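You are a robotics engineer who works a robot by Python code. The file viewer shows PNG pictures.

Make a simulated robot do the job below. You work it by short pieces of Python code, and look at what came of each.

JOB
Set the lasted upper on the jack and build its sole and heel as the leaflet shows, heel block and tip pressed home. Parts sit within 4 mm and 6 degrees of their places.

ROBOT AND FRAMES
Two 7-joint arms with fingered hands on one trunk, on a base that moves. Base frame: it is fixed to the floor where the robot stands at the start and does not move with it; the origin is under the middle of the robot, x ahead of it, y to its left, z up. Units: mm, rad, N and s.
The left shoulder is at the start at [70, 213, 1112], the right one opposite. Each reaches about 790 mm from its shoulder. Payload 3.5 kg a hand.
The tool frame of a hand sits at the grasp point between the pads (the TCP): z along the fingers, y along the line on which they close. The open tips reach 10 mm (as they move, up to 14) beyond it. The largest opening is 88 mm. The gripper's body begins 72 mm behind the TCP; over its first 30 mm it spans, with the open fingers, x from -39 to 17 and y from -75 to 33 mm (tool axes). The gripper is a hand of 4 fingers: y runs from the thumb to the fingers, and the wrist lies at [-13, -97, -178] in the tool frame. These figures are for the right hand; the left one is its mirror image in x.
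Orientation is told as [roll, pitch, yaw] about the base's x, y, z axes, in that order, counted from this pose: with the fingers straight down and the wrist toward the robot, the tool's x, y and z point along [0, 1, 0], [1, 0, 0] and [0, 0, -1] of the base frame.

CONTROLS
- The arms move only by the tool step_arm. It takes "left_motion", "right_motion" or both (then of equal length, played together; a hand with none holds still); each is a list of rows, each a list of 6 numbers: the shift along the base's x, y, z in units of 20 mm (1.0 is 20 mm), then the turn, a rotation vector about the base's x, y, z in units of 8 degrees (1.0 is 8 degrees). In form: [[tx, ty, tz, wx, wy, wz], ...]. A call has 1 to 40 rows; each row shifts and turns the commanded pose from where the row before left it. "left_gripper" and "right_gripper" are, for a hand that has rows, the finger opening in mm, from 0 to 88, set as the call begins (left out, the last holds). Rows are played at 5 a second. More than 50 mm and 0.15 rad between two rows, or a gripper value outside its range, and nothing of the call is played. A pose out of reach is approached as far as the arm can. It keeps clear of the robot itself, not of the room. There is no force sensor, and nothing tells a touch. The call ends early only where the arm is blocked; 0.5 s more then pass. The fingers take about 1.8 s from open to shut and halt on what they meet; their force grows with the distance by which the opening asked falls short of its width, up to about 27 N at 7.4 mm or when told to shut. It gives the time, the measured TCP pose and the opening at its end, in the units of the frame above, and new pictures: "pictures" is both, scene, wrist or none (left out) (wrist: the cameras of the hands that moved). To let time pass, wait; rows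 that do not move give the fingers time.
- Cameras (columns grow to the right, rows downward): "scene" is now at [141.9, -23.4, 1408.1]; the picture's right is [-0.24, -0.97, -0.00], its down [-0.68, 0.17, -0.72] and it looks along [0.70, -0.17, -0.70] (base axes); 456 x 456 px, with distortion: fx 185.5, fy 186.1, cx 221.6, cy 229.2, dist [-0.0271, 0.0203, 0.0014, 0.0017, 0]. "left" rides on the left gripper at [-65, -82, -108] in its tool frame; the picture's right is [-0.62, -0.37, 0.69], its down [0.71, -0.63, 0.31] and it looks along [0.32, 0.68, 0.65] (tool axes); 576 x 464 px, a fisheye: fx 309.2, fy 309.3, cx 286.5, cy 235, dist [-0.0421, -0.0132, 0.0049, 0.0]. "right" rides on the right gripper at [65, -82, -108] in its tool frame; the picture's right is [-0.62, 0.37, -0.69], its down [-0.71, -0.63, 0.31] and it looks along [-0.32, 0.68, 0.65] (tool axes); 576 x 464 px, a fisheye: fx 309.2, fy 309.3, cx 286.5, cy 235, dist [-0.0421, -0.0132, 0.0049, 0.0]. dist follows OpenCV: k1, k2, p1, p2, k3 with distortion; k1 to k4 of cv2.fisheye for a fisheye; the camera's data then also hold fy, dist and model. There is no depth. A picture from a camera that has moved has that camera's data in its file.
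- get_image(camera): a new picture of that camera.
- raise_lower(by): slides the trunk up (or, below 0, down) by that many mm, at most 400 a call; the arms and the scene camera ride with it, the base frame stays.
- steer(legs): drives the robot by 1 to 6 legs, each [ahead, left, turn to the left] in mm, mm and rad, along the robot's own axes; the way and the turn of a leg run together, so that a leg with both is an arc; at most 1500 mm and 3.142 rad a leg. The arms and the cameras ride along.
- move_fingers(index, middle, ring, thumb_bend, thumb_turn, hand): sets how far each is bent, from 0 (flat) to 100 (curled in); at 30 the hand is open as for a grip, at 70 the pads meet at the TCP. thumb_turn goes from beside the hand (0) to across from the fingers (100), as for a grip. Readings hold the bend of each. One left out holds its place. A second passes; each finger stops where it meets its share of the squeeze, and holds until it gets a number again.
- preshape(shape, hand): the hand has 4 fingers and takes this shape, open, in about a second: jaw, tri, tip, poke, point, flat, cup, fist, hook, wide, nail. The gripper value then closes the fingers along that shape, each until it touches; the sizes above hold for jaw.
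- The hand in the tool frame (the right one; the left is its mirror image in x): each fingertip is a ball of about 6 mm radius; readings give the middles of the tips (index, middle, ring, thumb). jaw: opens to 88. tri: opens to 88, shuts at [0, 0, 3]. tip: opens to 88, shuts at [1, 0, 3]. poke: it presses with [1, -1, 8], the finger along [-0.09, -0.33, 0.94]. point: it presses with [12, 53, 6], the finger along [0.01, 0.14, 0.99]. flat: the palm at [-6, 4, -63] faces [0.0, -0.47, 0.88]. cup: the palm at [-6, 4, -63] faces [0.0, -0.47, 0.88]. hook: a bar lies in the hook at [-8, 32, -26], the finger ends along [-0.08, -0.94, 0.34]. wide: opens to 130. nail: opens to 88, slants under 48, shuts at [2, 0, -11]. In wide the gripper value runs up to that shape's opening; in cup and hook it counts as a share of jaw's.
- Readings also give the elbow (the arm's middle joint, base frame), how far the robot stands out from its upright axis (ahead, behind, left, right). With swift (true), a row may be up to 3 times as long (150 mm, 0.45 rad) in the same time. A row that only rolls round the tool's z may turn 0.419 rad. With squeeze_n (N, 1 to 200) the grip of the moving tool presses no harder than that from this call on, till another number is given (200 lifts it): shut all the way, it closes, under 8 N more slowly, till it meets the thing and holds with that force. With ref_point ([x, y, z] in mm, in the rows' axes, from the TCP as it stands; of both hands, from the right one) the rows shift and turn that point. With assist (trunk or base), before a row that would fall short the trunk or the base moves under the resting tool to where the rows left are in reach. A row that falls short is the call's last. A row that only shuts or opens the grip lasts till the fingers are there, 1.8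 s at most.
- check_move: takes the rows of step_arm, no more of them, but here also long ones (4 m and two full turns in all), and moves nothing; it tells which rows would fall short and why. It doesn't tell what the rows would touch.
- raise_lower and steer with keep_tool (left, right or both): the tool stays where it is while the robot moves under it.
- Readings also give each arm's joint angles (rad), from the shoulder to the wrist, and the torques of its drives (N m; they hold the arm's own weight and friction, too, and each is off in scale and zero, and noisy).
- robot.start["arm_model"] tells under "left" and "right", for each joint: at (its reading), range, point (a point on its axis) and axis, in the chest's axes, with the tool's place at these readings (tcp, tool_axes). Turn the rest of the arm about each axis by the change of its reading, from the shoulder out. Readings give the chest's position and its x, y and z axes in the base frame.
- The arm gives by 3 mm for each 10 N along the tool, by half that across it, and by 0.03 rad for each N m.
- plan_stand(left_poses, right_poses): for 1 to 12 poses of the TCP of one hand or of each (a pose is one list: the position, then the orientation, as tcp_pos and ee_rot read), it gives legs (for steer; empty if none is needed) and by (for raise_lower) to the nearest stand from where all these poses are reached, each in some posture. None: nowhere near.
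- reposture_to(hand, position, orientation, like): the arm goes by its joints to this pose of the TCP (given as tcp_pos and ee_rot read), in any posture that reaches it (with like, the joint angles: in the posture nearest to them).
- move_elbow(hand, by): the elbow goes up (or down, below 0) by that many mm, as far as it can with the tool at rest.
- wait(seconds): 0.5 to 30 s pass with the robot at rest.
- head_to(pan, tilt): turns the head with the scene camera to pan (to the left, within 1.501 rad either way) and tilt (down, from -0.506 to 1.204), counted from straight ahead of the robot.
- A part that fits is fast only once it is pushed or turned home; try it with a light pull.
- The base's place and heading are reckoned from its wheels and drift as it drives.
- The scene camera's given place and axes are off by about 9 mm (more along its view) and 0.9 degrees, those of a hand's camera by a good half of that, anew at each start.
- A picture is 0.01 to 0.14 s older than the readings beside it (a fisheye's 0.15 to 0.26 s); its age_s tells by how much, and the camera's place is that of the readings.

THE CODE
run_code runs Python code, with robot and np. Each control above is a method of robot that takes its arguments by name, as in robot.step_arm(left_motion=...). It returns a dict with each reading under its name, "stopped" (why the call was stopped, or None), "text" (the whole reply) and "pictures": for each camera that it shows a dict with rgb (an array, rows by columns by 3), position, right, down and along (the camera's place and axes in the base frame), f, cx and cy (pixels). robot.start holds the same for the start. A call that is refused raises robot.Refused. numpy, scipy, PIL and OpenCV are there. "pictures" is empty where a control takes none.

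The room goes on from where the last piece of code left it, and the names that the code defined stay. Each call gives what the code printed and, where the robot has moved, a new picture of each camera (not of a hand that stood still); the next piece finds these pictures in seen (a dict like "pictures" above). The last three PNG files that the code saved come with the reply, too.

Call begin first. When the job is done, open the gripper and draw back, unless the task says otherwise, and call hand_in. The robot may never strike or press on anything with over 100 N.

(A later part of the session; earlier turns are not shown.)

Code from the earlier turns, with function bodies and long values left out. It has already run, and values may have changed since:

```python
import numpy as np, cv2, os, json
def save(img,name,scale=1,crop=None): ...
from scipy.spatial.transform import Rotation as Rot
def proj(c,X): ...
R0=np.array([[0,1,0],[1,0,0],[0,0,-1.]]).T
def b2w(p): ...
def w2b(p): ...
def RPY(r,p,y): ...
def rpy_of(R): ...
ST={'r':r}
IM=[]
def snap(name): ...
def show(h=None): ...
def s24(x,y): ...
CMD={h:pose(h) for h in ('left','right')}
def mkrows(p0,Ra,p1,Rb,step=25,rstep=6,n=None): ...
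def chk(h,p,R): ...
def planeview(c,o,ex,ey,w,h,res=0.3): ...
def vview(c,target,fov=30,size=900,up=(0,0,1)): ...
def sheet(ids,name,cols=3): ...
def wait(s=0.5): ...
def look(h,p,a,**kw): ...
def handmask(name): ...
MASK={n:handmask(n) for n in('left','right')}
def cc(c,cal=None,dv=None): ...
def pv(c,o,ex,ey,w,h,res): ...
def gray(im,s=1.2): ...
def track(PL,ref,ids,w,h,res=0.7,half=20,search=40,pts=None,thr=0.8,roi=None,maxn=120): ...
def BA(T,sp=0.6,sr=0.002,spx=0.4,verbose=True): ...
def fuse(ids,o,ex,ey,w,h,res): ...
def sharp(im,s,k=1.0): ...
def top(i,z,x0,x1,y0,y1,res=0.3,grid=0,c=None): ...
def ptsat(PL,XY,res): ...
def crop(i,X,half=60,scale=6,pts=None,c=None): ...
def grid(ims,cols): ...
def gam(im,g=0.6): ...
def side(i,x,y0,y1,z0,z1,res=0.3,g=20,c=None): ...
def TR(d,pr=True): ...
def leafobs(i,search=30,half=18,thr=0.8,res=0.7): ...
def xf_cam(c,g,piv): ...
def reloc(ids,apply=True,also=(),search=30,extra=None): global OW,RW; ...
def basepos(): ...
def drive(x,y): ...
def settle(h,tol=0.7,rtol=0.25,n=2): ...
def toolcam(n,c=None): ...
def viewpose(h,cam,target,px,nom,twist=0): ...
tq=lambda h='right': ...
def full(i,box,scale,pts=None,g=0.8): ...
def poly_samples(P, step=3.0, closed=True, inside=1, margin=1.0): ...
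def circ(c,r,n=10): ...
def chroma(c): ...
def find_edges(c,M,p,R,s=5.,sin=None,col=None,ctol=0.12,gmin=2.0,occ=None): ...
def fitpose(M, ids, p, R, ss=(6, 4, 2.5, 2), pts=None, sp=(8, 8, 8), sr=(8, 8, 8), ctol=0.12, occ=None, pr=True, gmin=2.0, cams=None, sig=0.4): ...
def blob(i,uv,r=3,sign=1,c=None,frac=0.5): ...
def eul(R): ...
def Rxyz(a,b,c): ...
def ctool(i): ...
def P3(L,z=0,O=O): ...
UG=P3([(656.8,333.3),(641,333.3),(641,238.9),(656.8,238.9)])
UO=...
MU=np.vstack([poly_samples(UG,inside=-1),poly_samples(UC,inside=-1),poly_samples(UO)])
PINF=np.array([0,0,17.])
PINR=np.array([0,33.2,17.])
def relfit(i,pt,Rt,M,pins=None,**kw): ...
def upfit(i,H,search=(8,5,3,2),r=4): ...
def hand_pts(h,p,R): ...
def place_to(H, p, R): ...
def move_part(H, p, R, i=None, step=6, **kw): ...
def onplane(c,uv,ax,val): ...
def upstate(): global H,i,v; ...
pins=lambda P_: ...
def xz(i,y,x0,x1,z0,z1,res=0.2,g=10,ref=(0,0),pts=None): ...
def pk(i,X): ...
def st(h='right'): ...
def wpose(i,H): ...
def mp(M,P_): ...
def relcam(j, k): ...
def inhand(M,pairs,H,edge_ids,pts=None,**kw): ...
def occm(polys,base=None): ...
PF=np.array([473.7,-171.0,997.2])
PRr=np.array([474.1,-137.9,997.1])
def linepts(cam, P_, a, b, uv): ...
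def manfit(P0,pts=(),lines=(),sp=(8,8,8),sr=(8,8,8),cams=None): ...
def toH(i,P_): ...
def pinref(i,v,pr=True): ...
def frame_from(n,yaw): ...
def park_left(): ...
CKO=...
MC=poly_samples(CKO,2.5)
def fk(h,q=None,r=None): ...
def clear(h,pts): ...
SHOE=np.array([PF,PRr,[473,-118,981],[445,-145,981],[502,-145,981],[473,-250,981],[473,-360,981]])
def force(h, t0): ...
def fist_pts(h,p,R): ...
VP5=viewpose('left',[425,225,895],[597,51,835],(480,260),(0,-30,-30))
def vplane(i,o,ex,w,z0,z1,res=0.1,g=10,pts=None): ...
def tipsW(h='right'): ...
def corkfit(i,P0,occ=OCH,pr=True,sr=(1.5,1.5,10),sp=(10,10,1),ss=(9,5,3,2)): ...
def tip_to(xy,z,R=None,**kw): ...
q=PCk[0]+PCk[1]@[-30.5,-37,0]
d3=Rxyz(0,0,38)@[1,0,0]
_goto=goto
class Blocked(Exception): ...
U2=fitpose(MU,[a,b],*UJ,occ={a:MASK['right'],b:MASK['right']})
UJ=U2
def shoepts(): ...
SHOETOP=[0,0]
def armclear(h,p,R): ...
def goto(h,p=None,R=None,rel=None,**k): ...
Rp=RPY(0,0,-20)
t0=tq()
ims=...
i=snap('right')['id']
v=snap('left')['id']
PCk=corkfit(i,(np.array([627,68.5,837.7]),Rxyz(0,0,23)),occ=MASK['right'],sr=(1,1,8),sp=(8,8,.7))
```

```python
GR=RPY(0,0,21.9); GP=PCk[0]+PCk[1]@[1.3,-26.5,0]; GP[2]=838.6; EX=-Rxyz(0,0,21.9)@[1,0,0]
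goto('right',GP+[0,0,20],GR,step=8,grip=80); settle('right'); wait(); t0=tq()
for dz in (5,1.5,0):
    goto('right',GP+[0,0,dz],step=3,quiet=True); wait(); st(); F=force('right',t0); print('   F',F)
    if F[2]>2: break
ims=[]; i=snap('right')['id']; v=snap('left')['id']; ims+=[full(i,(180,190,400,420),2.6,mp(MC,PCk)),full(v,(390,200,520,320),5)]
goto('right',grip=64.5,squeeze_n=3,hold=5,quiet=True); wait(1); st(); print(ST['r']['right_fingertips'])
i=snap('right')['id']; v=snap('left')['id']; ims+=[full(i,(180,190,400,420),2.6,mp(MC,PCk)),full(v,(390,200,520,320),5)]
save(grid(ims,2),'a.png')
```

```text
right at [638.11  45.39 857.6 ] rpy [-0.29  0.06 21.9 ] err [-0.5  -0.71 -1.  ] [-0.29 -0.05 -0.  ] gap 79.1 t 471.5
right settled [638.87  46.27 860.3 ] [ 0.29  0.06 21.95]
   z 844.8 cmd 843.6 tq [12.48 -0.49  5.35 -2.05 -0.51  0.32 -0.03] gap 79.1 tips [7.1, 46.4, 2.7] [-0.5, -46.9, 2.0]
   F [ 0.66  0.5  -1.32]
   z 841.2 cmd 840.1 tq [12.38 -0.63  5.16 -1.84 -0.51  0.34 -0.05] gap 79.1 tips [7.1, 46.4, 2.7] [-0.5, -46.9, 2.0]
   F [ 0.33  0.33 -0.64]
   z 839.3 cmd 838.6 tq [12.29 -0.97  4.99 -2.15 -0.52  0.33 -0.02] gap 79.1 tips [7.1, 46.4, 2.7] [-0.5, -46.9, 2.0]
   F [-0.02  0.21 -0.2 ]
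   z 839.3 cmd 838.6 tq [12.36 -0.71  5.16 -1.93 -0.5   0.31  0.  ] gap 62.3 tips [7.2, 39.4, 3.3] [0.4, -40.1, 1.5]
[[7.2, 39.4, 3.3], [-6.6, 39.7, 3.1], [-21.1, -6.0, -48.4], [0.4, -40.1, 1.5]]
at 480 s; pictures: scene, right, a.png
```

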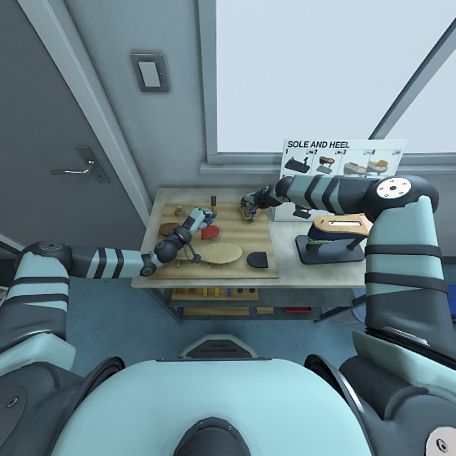

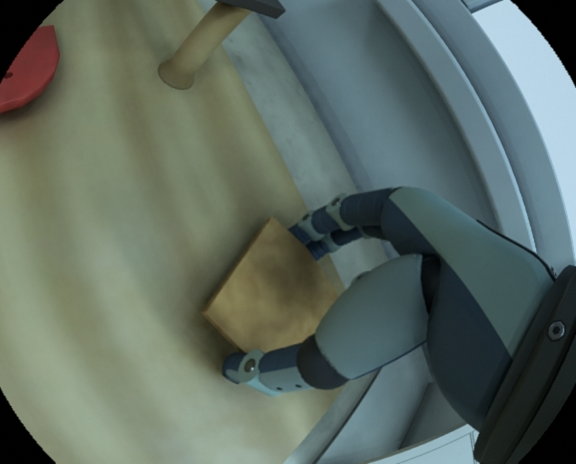

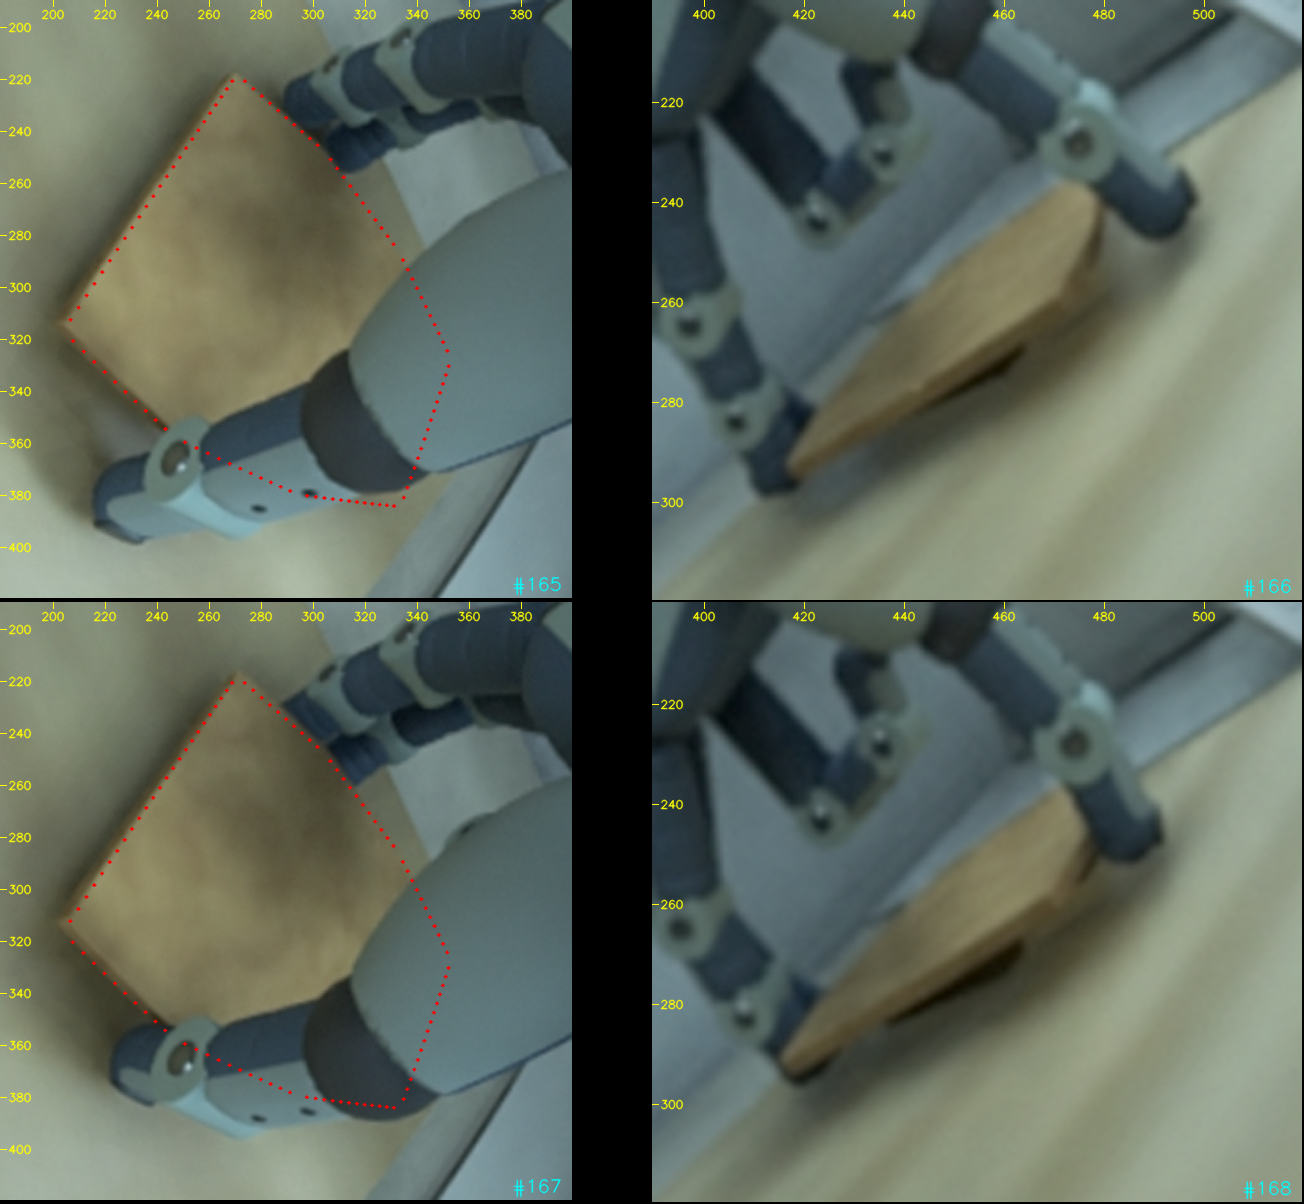

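```python
goto('right',rel=[0,0,8],step=1.5,quiet=True); wait(); st(); print(ST['r']['right_fingertips'])
ims=[]; i=snap('right')['id']; v=snap('left')['id']; ims+=[full(i,(180,190,400,420),2.6),full(v,(380,190,520,320),4.6)]
wait(2); st(); i=snap('right')['id']; v=snap('left')['id']; ims+=[full(i,(180,190,400,420),2.6),full(v,(380,190,520,320),4.6)]
save(grid(ims,2),'a.png')
```

```text
z 846.8 cmd 846.6 tq [12.21 -1.13  5.15 -1.76 -0.49  0.32 -0.03] gap 62.3 tips [7.2, 39.4, 3.3] [0.4, -40.1, 1.5]
[[7.2, 39.4, 3.3], [-7.8, 39.3, 3.5], [-21.1, -6.0, -48.4], [0.4, -40.1, 1.5]]
   z 846.7 cmd 846.6 tq [12.32 -0.9   5.39 -1.93 -0.52  0.32 -0.01] gap 62.3 tips [7.2, 39.4, 3.3] [0.4, -40.1, 1.5]
at 484 s; pictures: scene, right, a.png
```

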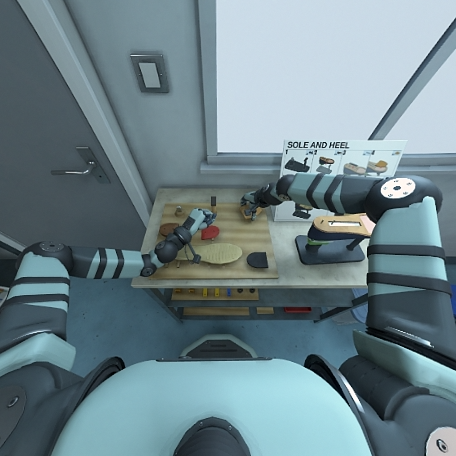

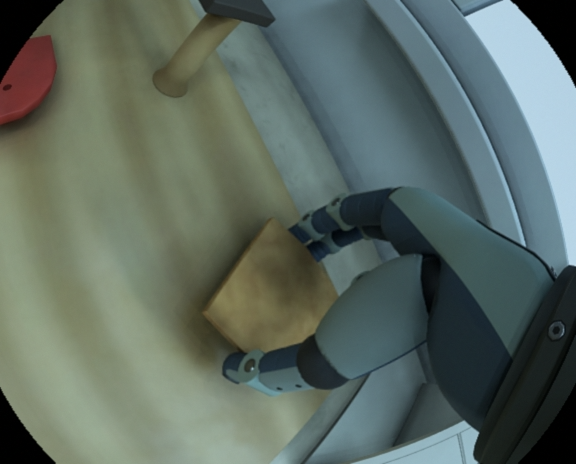

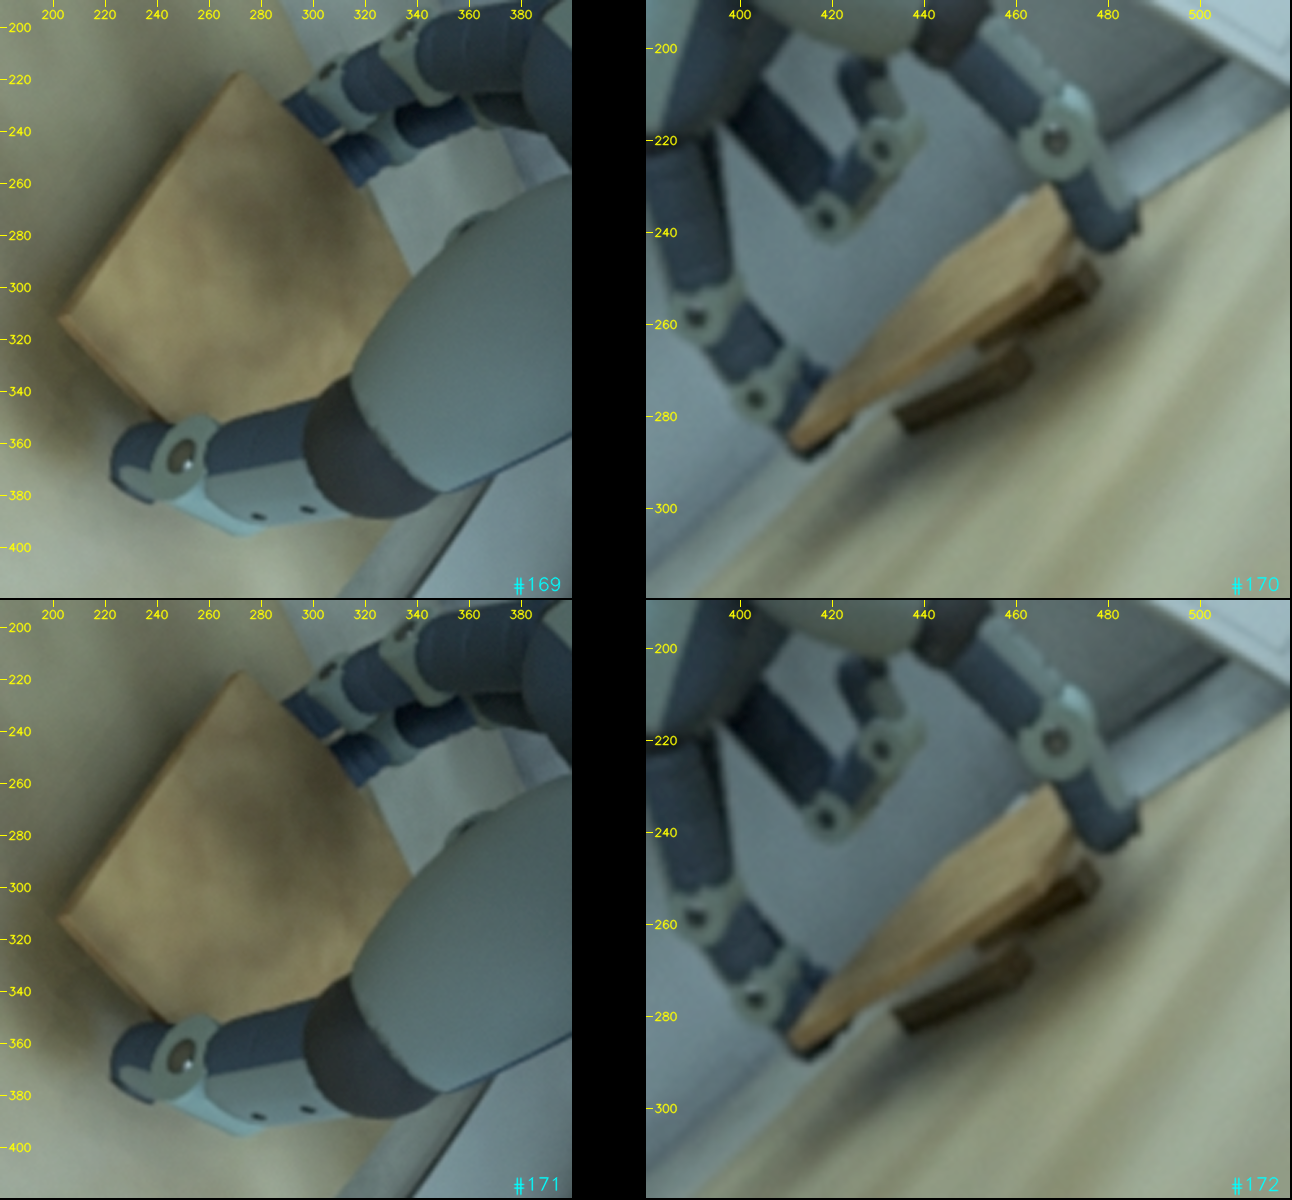

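```python
goto('left',VP5[0]+[-20,60,130],step=15,quiet=True); goto('left',[470,300,1080],RPY(0,0,0),quiet=True)
goto('right',rel=[0,0,60],step=6,quiet=True); goto('right',[580,20,1050],RPY(0,0,10),step=10,rstep=2); wait(); i0=snap('right')['id']; st()
goto('right',[500,-150,1050],RPY(0,0,0),step=10,rstep=2); goto('right',[472,-293,1020],RPY(0,0,-1.4),step=10); wait(); i=snap('right')['id']; st()
save(grid([full(j,(160,180,440,440),3) for j in (i0,i)],2),'a.png')
```

```text
right at [ 579.95   21.03 1051.7 ] rpy [ 0.   -0.34  9.81] err [-0.05  1.03  1.7 ] [ 0.06 -0.34 -0.19] gap 62.4 t 496.0
   z 1051.3 cmd 1050.0 tq [ 9.31 -2.4   5.14 -2.75 -0.34  0.47 -0.04] gap 62.4 tips [7.2, 39.4, 3.3] [0.4, -40.1, 1.5]
right at [ 500.41 -150.85 1051.4 ] rpy [-0.17 -0.11 -0.11] err [ 0.41 -0.85  1.4 ] [-0.17 -0.11 -0.11] gap 62.4 t 501.3
right at [ 472.7 -292.7 1020.2] rpy [ 0.17 -0.06 -1.48] err [0.7 0.3 0.2] [ 0.17 -0.06 -0.08] gap 62.4 t 504.8
   z 1020.0 cmd 1020.0 tq [  5.07 -12.22   6.8   -0.32  -0.64   0.13   0.02] gap 62.4 tips [7.2, 39.4, 3.3] [0.4, -40.1, 1.5]
at 505 s; pictures: scene, right, left, a.png
```

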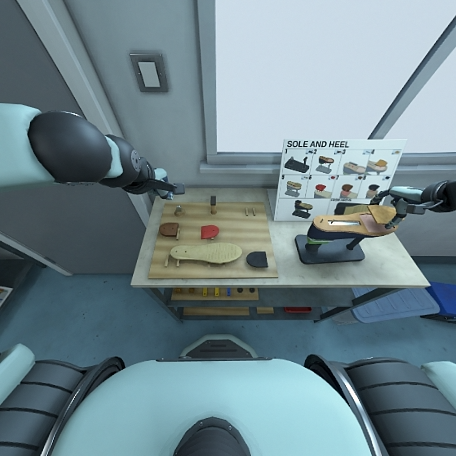

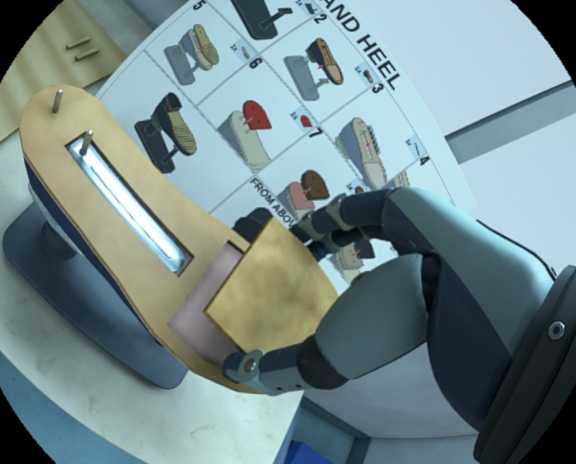

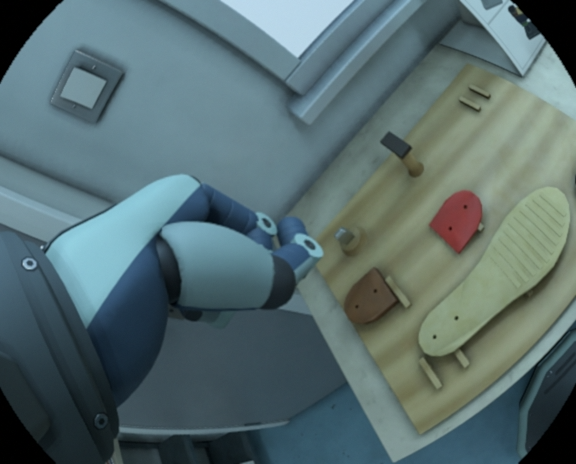

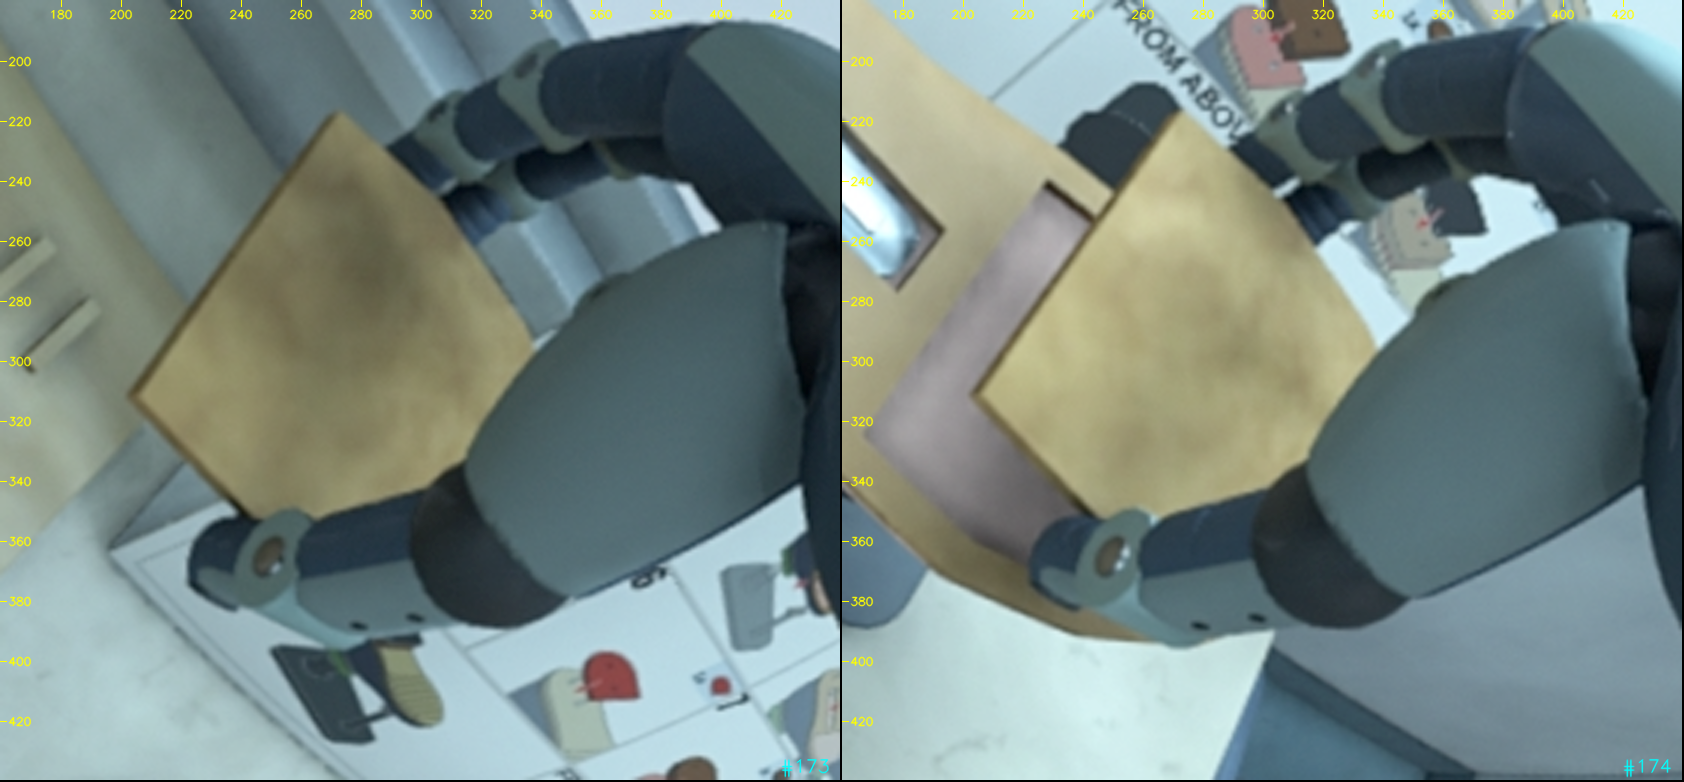

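```python
OCT=occm([[(215,352),(262,345),(312,328),(345,285),(420,250),(576,260),(576,464),(215,464)],[(283,222),(310,200),(400,180),(576,265),(420,262),(335,275),(318,268),(300,245)]])
P0=fitpose(MC,[165],*PCk,ss=(3,2),ctol=0.15,occ={165:OCT},sp=(3,3,0.2),sr=(.3,.3,3),gmin=3)
HC=toH(165,P0); print(R0@HC[0],eul(R0@HC[1]))
def cork_state(i):
    global HC,U3
    P_=fitpose(MC,[i],*wpose(i,HC),ss=(3,2,2),ctol=0.15,occ={i:OCT},sp=(2,2,.5),sr=(1,1,2),gmin=3); H=toH(i,P_); print('  in hand',R0@H[0],eul(R0@H[1]))
    ck=proj(cc(i),P_[0]+(np.array(CKO)*1.12+[0,4,0])@P_[1].T)
    pts=[(i,X,blob(i,pk(i,UJ[0]+UJ[1]@X),3.5),0.5) for X in (PINF,PINR)]
    U3=fitpose(MU,[i],*UJ,pts=pts,occ={i:occm([ck],OCT)},sp=(3,3,1),sr=(.3,.3,1))
    rel=U3[1].T@(P_[0]-U3[0]); print('  cork in shoe frame',rel-[0.5,-95.3,0],eul(U3[1].T@P_[1]))
    return H,P_
H,P_=cork_state(i)
tgt=lambda h: (U3[0]+U3[1]@[0.5,-95.3,0]+[0,0,h],Rxyz(0,0,eul(U3[1])[2]))
move_part(H,*tgt(15),i=i,step=4); wait(); i=snap('right')['id']; t0=tq(); st()
H,P_=cork_state(i)
save(full(i,(40,80,440,440),3,np.vstack([mp(MC,P_),mp(MU,U3)])),'a.png')
```

```text
fit p [627.98  71.07 838.01] rot [ 0.18  0.12 21.88] sd [0.14 0.05 0.19 0.23 0.15 0.14] {165: (47, 0.12)}
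[-1.81 27.45 -0.76] [-0.02  0.21 -0.09]
fit p [ 472.   -265.23 1020.92] rot [ 1.29 -1.88 -1.98] sd [0.27 0.18 0.45 0.28 0.4  0.19] {174: (43, 0.09)}
  in hand [-1.55 27.17 -0.15] [ 1.25 -1.94 -0.49]
fit p [ 473.43 -171.2   981.08] rot [-0.33  0.37 -1.53] sd [0.06 0.06 0.11 0.11 0.13 0.06] {174: (220, 0.21)}
    pt 174 [0.52 0.23]
    pt 174 [ 0.44 -0.01]
  cork in shoe frame [ 0.31  1.03 39.31] [ 1.62 -2.24 -0.47]
  shift [ -0.38  -1.23 -23.74] turn [-1.24  1.92  0.43]
right at [ 473.78 -293.49  997.7 ] rpy [-1.2   1.6  -1.02] err [2.16 0.73 1.44] [ 0.07 -0.29 -0.04] gap 62.4 t 506.7
   z 997.9 cmd 996.3 tq [  5.5  -11.85   6.67  -0.39  -0.63   0.13  -0.04] gap 62.4 tips [7.2, 39.4, 3.3] [0.4, -40.1, 1.5]
fit p [ 473.19 -266.61  995.79] rot [-0.48  0.86 -2.01] sd [0.27 0.18 0.45 0.26 0.37 0.18] {175: (44, 0.05)}
  in hand [-0.21 27.05 -0.38] [ 0.86 -0.7  -1.03]
fit p [ 473.18 -171.25  980.8 ] rot [-0.18  0.3  -1.49] sd [0.07 0.06 0.11 0.1  0.11 0.06] {175: (191, 0.16)}
    pt 175 [0.71 0.22]
    pt 175 [ 0.4  -0.19]
  cork in shoe frame [ 1.91 -0.07 14.71] [-0.3   0.55 -0.51]
at 507 s; pictures: scene, right, a.png
```

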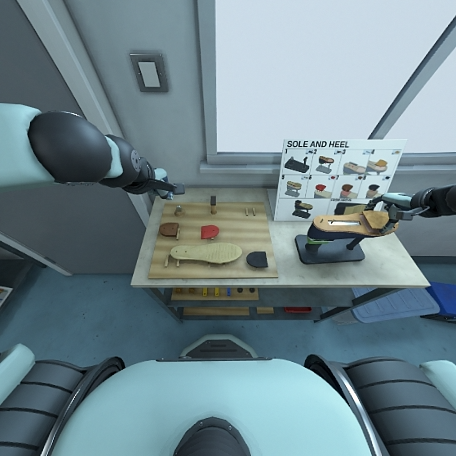

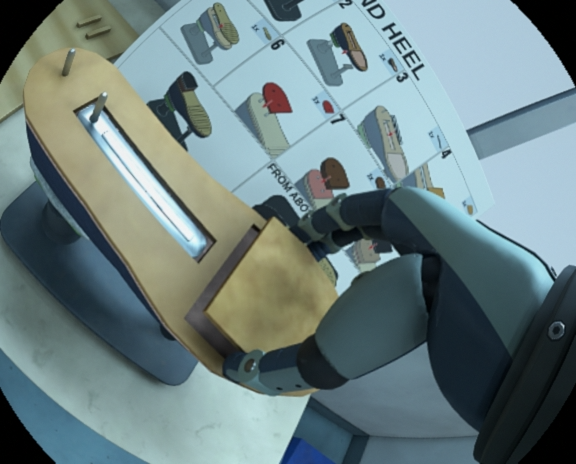

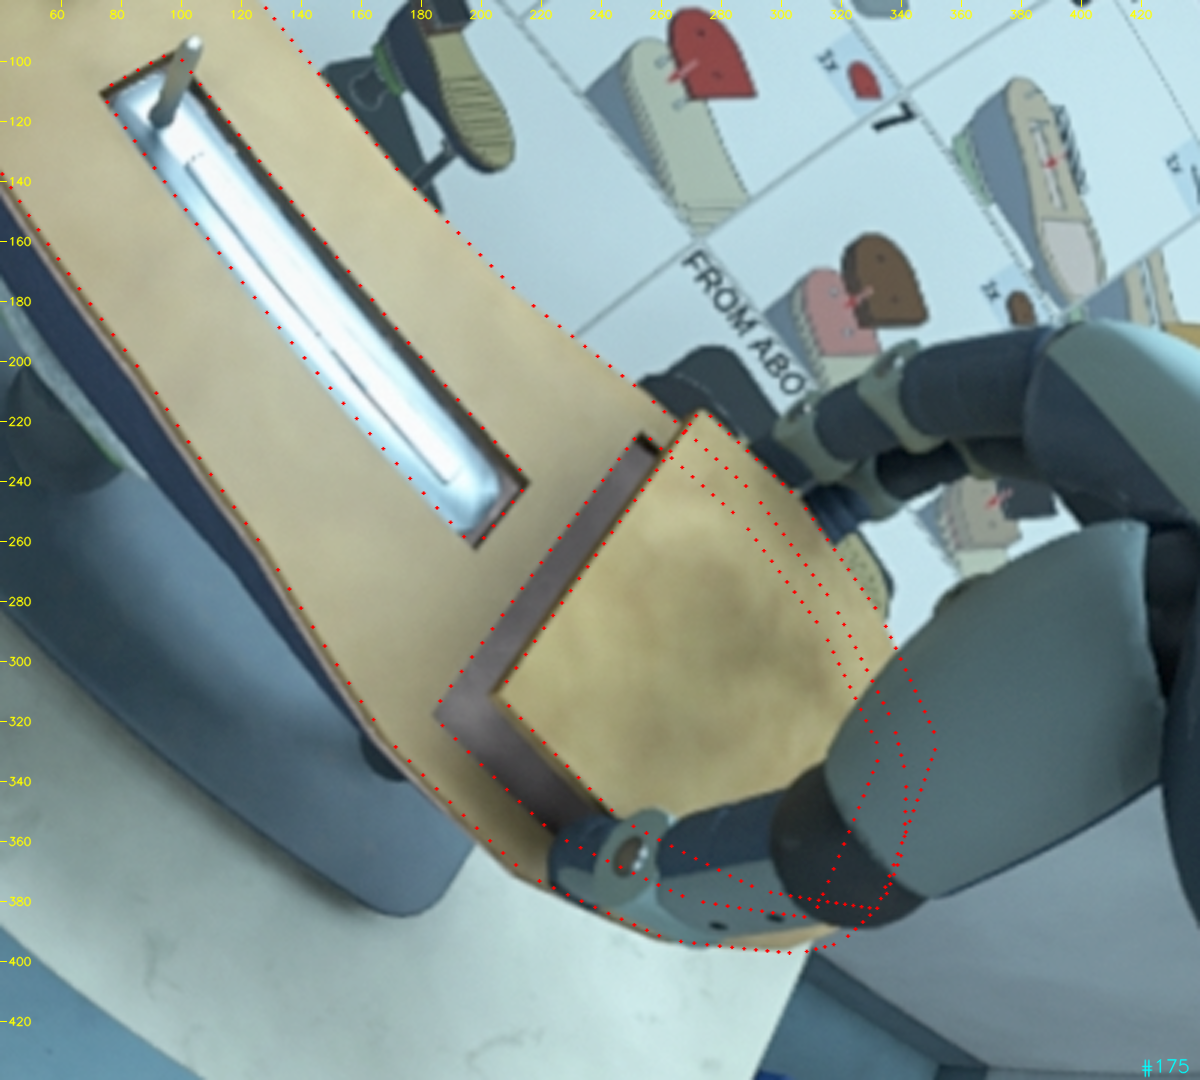

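```python
best=None
for cam in ([480,-10,1090],[480,20,1090],[480,50,1090],[480,90,1100]):
    VP6=viewpose('left',cam,[473,-280,985],(430,170),(0,-20,-55)); t=chk('left',*VP6); print(cam,VP6[0],rpy_of(VP6[1]),t[:100].split('\n')[0],armclear('left',*VP6))
    if t.startswith('every') and best is None: best=VP6
VP6=best; goto('left',VP6[0]+[0,80,30],VP6[1]); goto('left',*VP6,step=15); wait()
i=snap('right')['id']; v=snap('left')['id']; reloc([i,v],apply=False)
H,P_=cork_state(i)
save(crop(v,[473,-250,985],60,9,np.vstack([mp(MC,P_),mp(MU,U3),PF,PRr])),'a.png')
```

```text
[480, -10, 1090] [ 555.19 -123.87 1028.86] [-16.21 -29.97 -68.62] every row is in reach 89.7316663597361
[480, 20, 1090] [ 555.56  -95.9  1033.3 ] [-16.64 -31.94 -68.41] every row is in reach 107.26840681528066
[480, 50, 1090] [ 555.88  -67.47 1037.07] [-17.01 -33.59 -68.2 ] every row is in reach 127.73846615743483
[480, 90, 1100] [ 556.17  -27.71 1048.03] [-17.05 -33.99 -68.09] every row is in reach 163.05680525621554
left at [ 553.35  -45.89 1057.  ] rpy [-16.21 -30.14 -68.8 ] err [-1.85 -2.02 -1.86] [-0.16 -0.06 -0.19] gap 0.1 t 511.4
left at [ 554.1  -124.69 1028.1 ] rpy [-16.39 -30.08 -68.8 ] err [-1.09 -0.83 -0.76] [-0.16  0.1  -0.27] gap 0.1 t 513.3
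reloc shift [-0. -0.] yaw -0.00 {176: 67, 177: 37} cost 112.5
   176 [ 0.05 -0.63  0.4 ] [-0.   -0.02 -0.04]
   177 [-0.69 -0.56  0.11] [ 0.16  0.05 -0.13]
fit p [ 473.35 -267.44  996.31] rot [-0.54  0.85 -2.09] sd [0.27 0.18 0.45 0.28 0.38 0.18] {176: (43, 0.06)}
  in hand [-0.19 27.04 -0.4 ] [ 0.8  -0.68 -1.06]
fit p [ 473.18 -171.84  981.21] rot [-0.2   0.24 -1.55] sd [0.07 0.06 0.11 0.09 0.12 0.06] {176: (196, 0.15)}
    pt 176 [0.67 0.22]
    pt 176 [ 0.33 -0.19]
  cork in shoe frame [ 2.2  -0.31 14.78] [-0.34  0.61 -0.53]
at 514 s; pictures: scene, left, a.png
```

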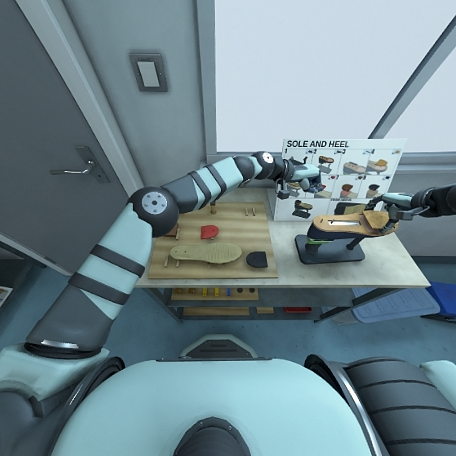

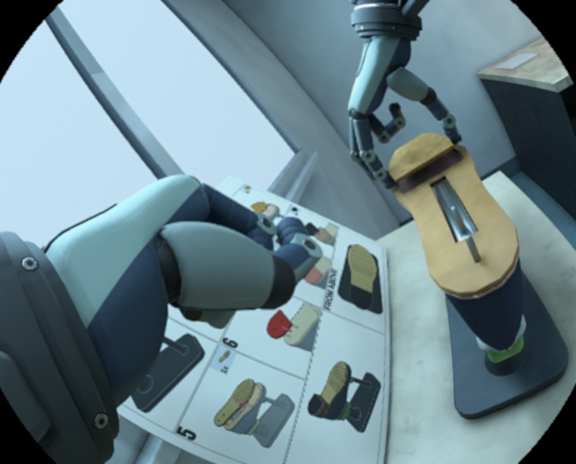

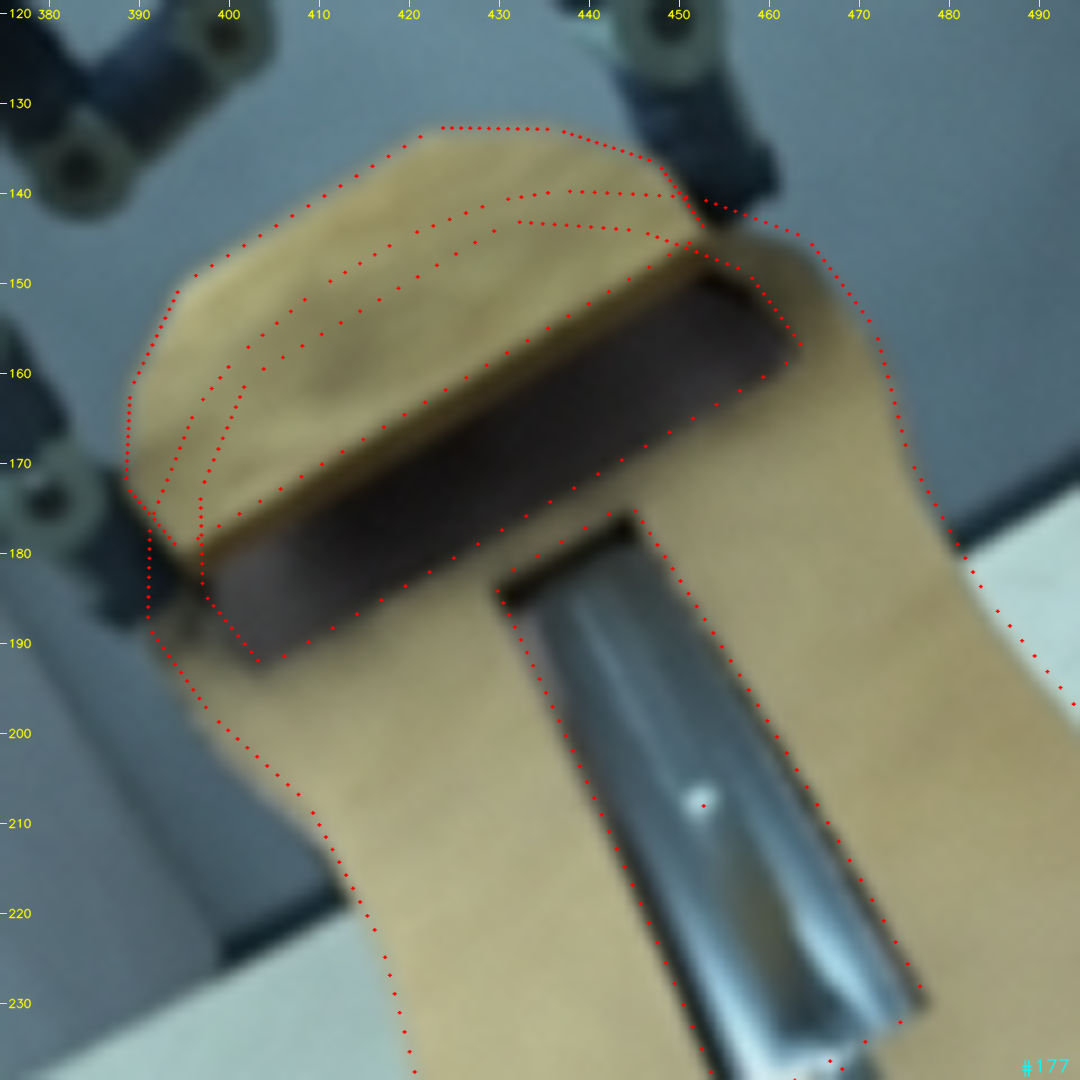

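```python
goto('right',rel=[-1.7,0.3,-3],R=Rxyz(0.2,-0.4,0.4)@CMD['right'][1],step=1.5); wait(); t0=tq()
for dz in (1.5,1.2,1.0,1.0):
    goto('right',rel=[0,0,-dz],step=1,quiet=True); wait(); st(); F=force('right',t0); print('   F',F)
    if F[2]>1.0: break
i=snap('right')['id']; v=snap('left')['id']; reloc([i,v],apply=False); H,P_=cork_state(i)
save(grid([full(i,(160,190,400,420),4,np.vstack([mp(MC,P_),mp(MU,U3)])),crop(v,[473,-280,985],50,9)],2),'a.png')
```

```text
right at [ 473.05 -294.18  994.5 ] rpy [-1.32  1.49 -0.97] err [ 3.13 -0.25  1.24] [-0.25 -0.   -0.38] gap 62.4 t 514.8
   z 993.1 cmd 991.8 tq [  4.39 -11.46   5.41  -0.39  -0.28  -0.08  -0.07] gap 62.5 tips [7.2, 39.4, 3.3] [0.0, -39.5, 2.5]
   F [-0.14 -0.09  1.89]
reloc shift [-0. -0.] yaw -0.00 {178: 63, 179: 37} cost 100.9
   178 [-0.65 -0.69 -0.46] [-0.01  0.11 -0.06]
   179 [-0.65 -0.37  0.17] [ 0.15  0.05 -0.12]
fit p [ 471.85 -266.81  992.71] rot [-1.53  0.61 -2.16] sd [0.27 0.18 0.46 0.26 0.37 0.18] {178: (44, 0.07)}
  in hand [-0.25 27.16 -0.5 ] [-0.17 -0.68 -1.13]
fit p [ 474.25 -172.01  981.32] rot [-0.12  0.79 -1.77] sd [0.07 0.06 0.11 0.1  0.11 0.06] {178: (187, 0.15)}
    pt 178 [0.79 0.29]
    pt 178 [ 0.43 -0.22]
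  cork in shoe frame [-0.13  0.44 11.2 ] [-1.4  -0.18 -0.4 ]
at 517 s; pictures: scene, right, a.png
```

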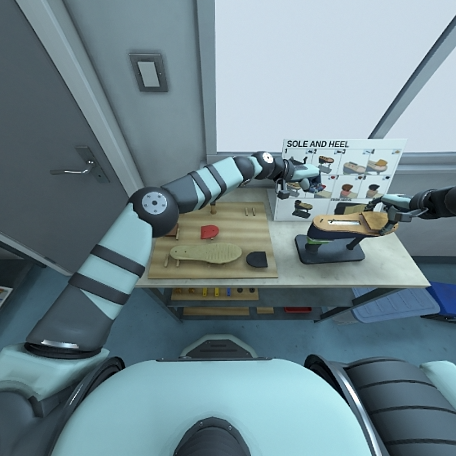

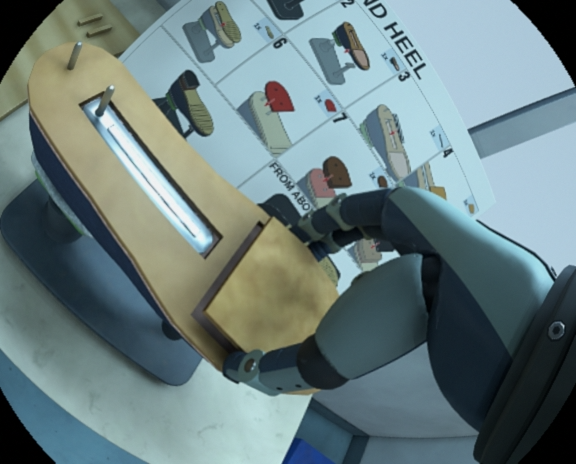

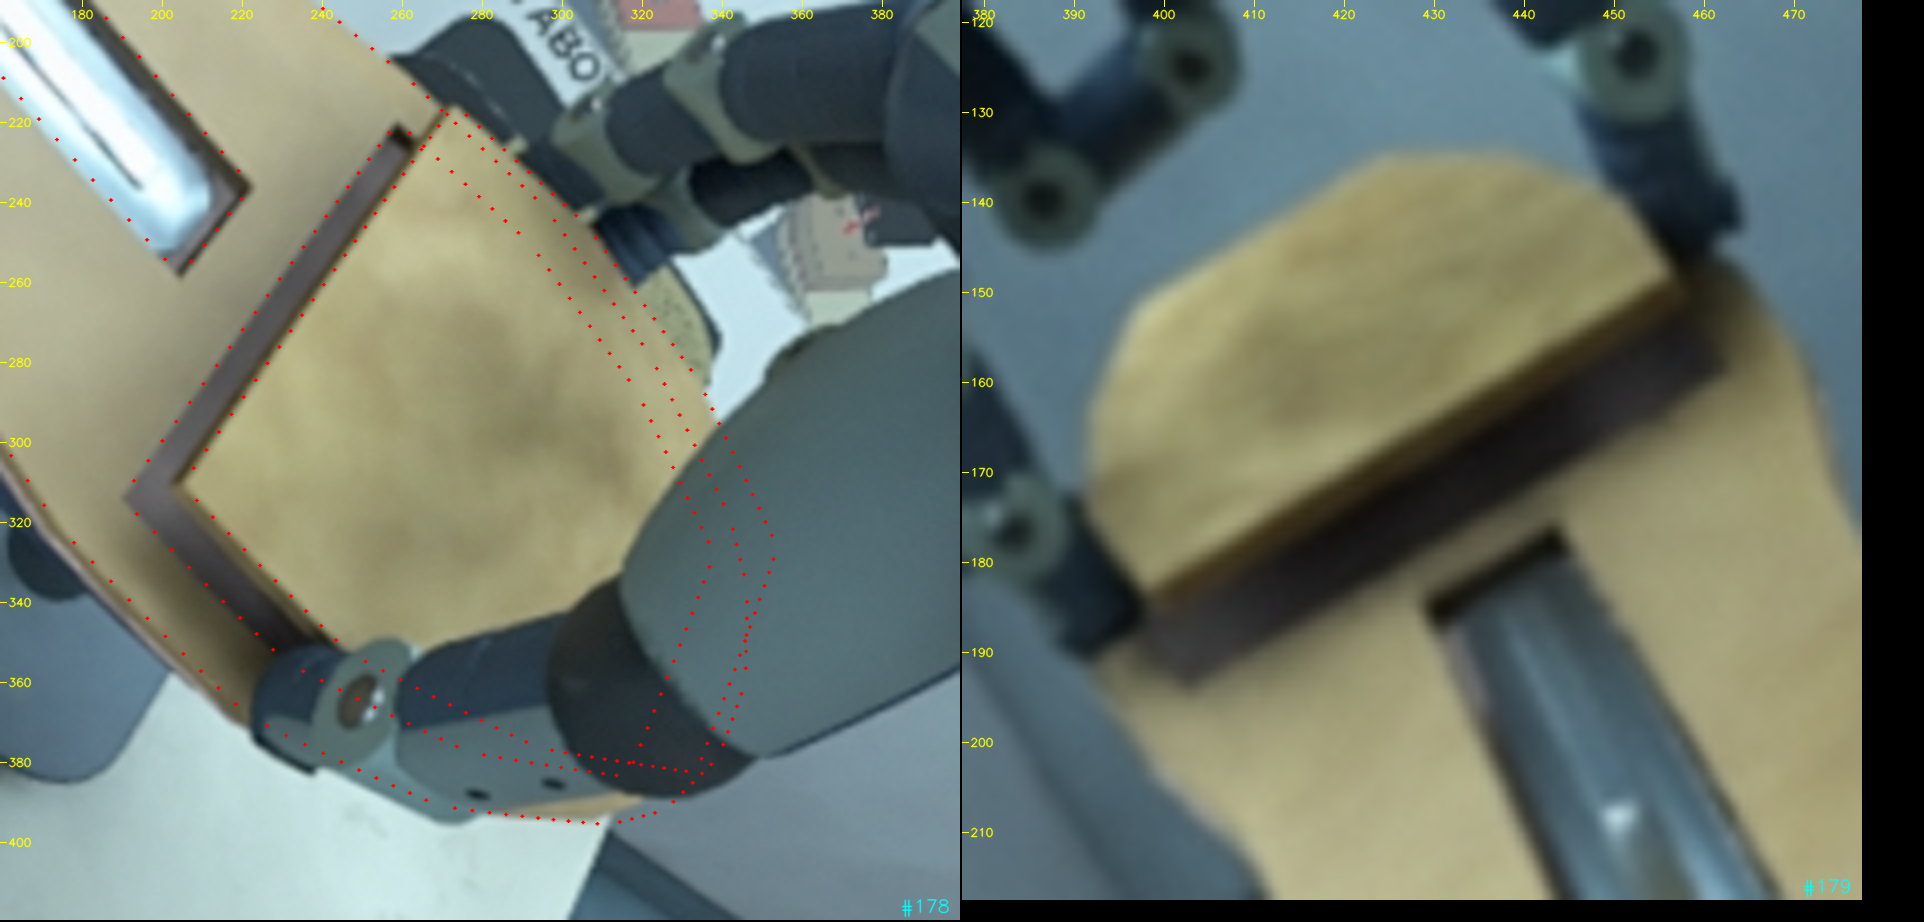

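```python
goto('right',rel=[0.2,-0.2,0.8],step=1,quiet=True); wait(); st()
goto('right',grip=76,squeeze_n=200,hold=3,quiet=True); wait(); i1=snap('right')['id']; v1=snap('left')['id']
goto('right',rel=[0,0,50],step=6,quiet=True,grip=88)
a=look('right',[480,-350,1050],(0,0,5)); v=snap('left')['id']; reloc([a,v],apply=False)
save(grid([top(a,981,420,530,-380,-240,0.15,10),crop(v,[473,-290,985],50,8)],2),'a.png')
```

```text
z 993.6 cmd 992.6 tq [  4.54 -11.8    5.82  -0.46  -0.34   0.02  -0.05] gap 62.4 tips [7.2, 39.4, 3.3] [0.0, -39.5, 2.5]
right at [ 480.45 -348.87 1051.7 ] rpy [-0.11 -0.34  4.71] err [0.45 1.13 1.7 ] [-0.09 -0.35 -0.29] gap 85.4 t 523.6
reloc shift [-0. -0.] yaw -0.00 {182: 89, 183: 37} cost 64.2
   182 [-0.52 -0.54  0.29] [-0.04  0.03 -0.02]
   183 [-0.66 -0.36  0.16] [ 0.15  0.05 -0.13]
at 524 s; pictures: scene, right, a.png
```

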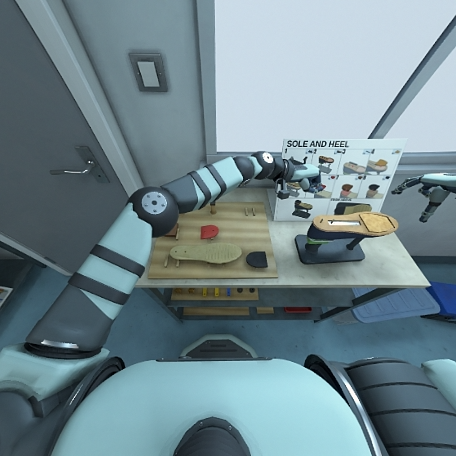

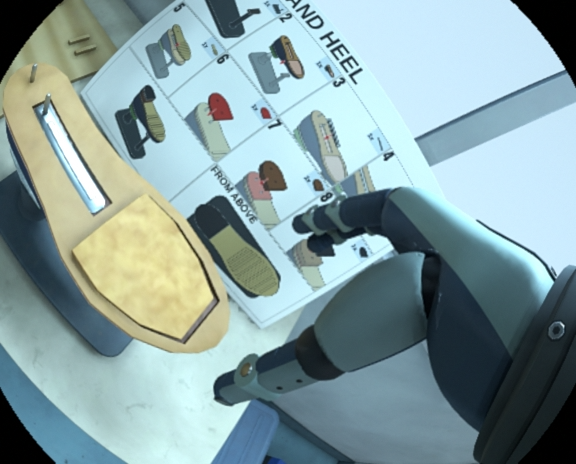

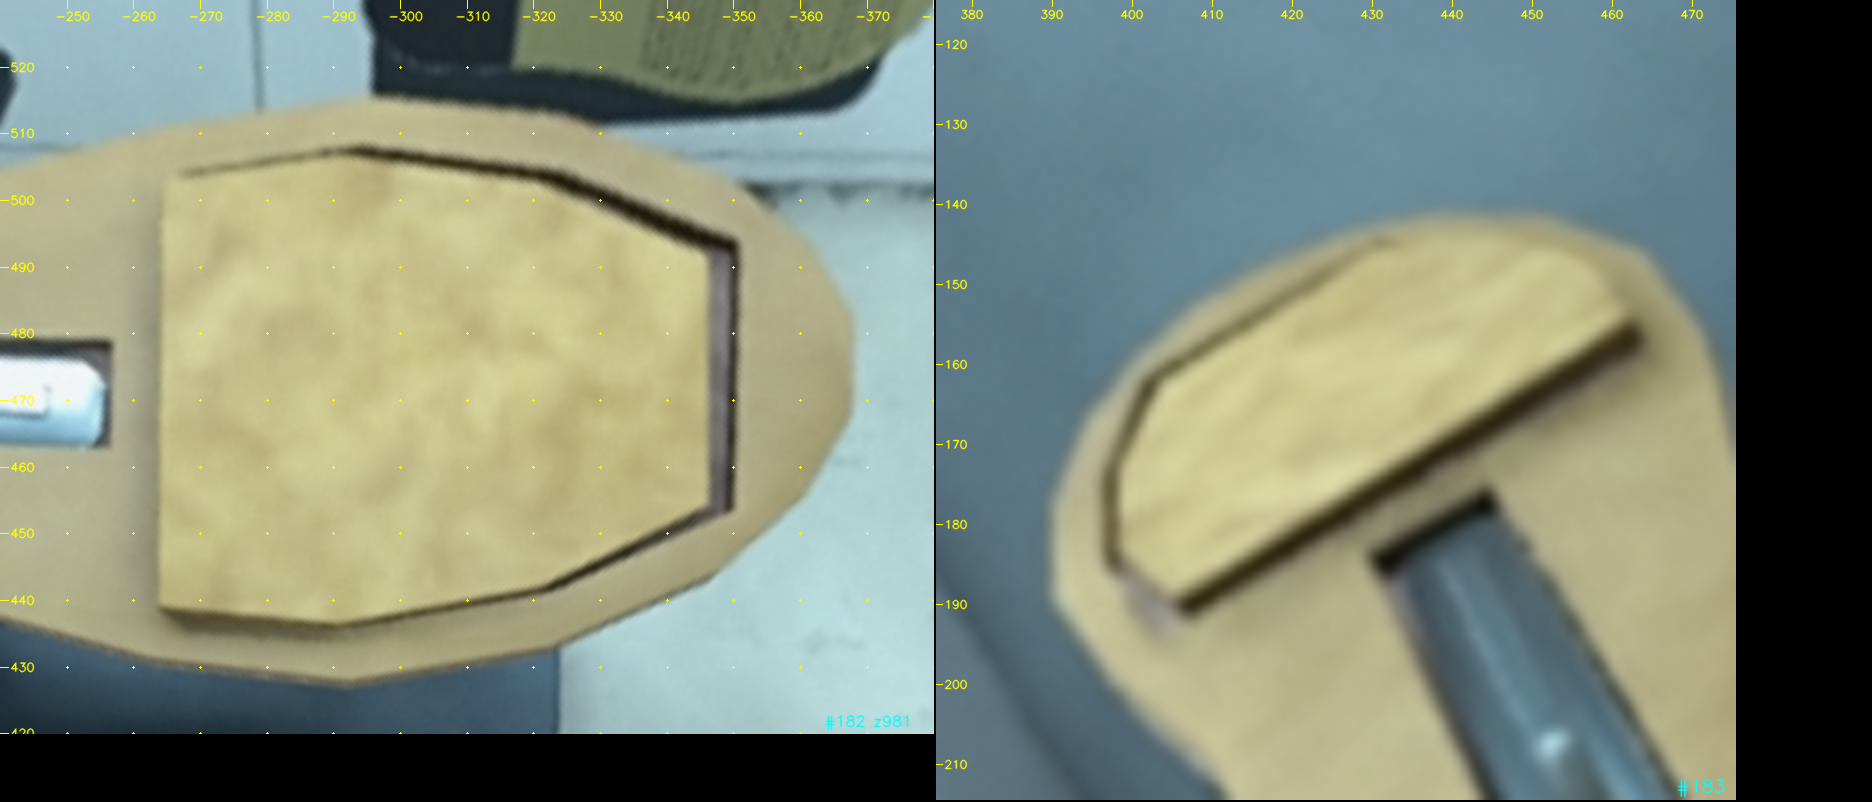

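```python
b=look('right',[500,-320,1050],(0,0,0)); reloc([b],apply=False)
def shoe_and_cork(ids,P0,pr=True):
    MUo=np.vstack([poly_samples(UG,inside=-1),poly_samples(UO)])
    U_=fitpose(MUo,ids,*UJ,occ={j:MASK[IM[j]['name']] for j in ids},sp=(3,3,1),sr=(.5,.5,2),ctol=0.1)
    P_=fitpose(MC,ids,U_[0]+U_[1]@P0[0],U_[1]@P0[1],ss=(2.5,2,1.5),ctol=0.1,occ={j:MASK[IM[j]['name']] for j in ids},sp=(2,2,2),sr=(2,2,2),gmin=2)
    loc=((P_[0]+np.array(CKO)@P_[1].T)-U_[0])@U_[1]-[0.5,-95.3,0]-np.array(CKO); print('corner offsets in shoe frame\n',loc)
    return U_,P_
U3,P_=shoe_and_cork([a,b,v],(np.array([-0.8,-93,3.]),Rxyz(2.3,0,0.7)))
save(grid([top(b,981,420,530,-380,-240,0.15,10),crop(v,[473,-290,985],50,8,mp(MC,P_))],2),'a.png')
```

```text
right at [ 500.85 -319.23 1051.1 ] rpy [-0.06 -0.17 -0.11] err [0.85 0.77 1.1 ] [-0.06 -0.17 -0.11] gap 85.4 t 525.1
reloc shift [-0.  0.] yaw 0.00 {184: 87} cost 10.3
   184 [-0.31  0.66  0.22] [0.02 0.01 0.1 ]
fit p [ 473.24 -172.46  980.26] rot [-0.15 -1.24 -1.4 ] sd [0.03 0.06 0.06 0.03 0.1  0.02] {182: (222, 0.29), 184: (207, 0.38), 183: (251, 0.4)}
fit p [ 469.25 -264.91  984.78] rot [ 3.    0.26 -0.12] sd [0.06 0.04 0.08 0.09 0.13 0.08] {182: (105, 0.33), 184: (97, 0.27), 183: (99, 0.21)}
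corner offsets in shoe frame
 [[-2.16  3.47  3.48]
 [-1.63  3.62  1.95]
 [-1.03  3.61  0.41]
 [-0.45  3.44 -0.85]
 [-0.42  2.57  0.17]
 [-0.99  2.26  2.  ]
 [-1.59  2.08  3.76]
 [-2.12  2.07  5.13]]
at 526 s; pictures: scene, right, a.png
```

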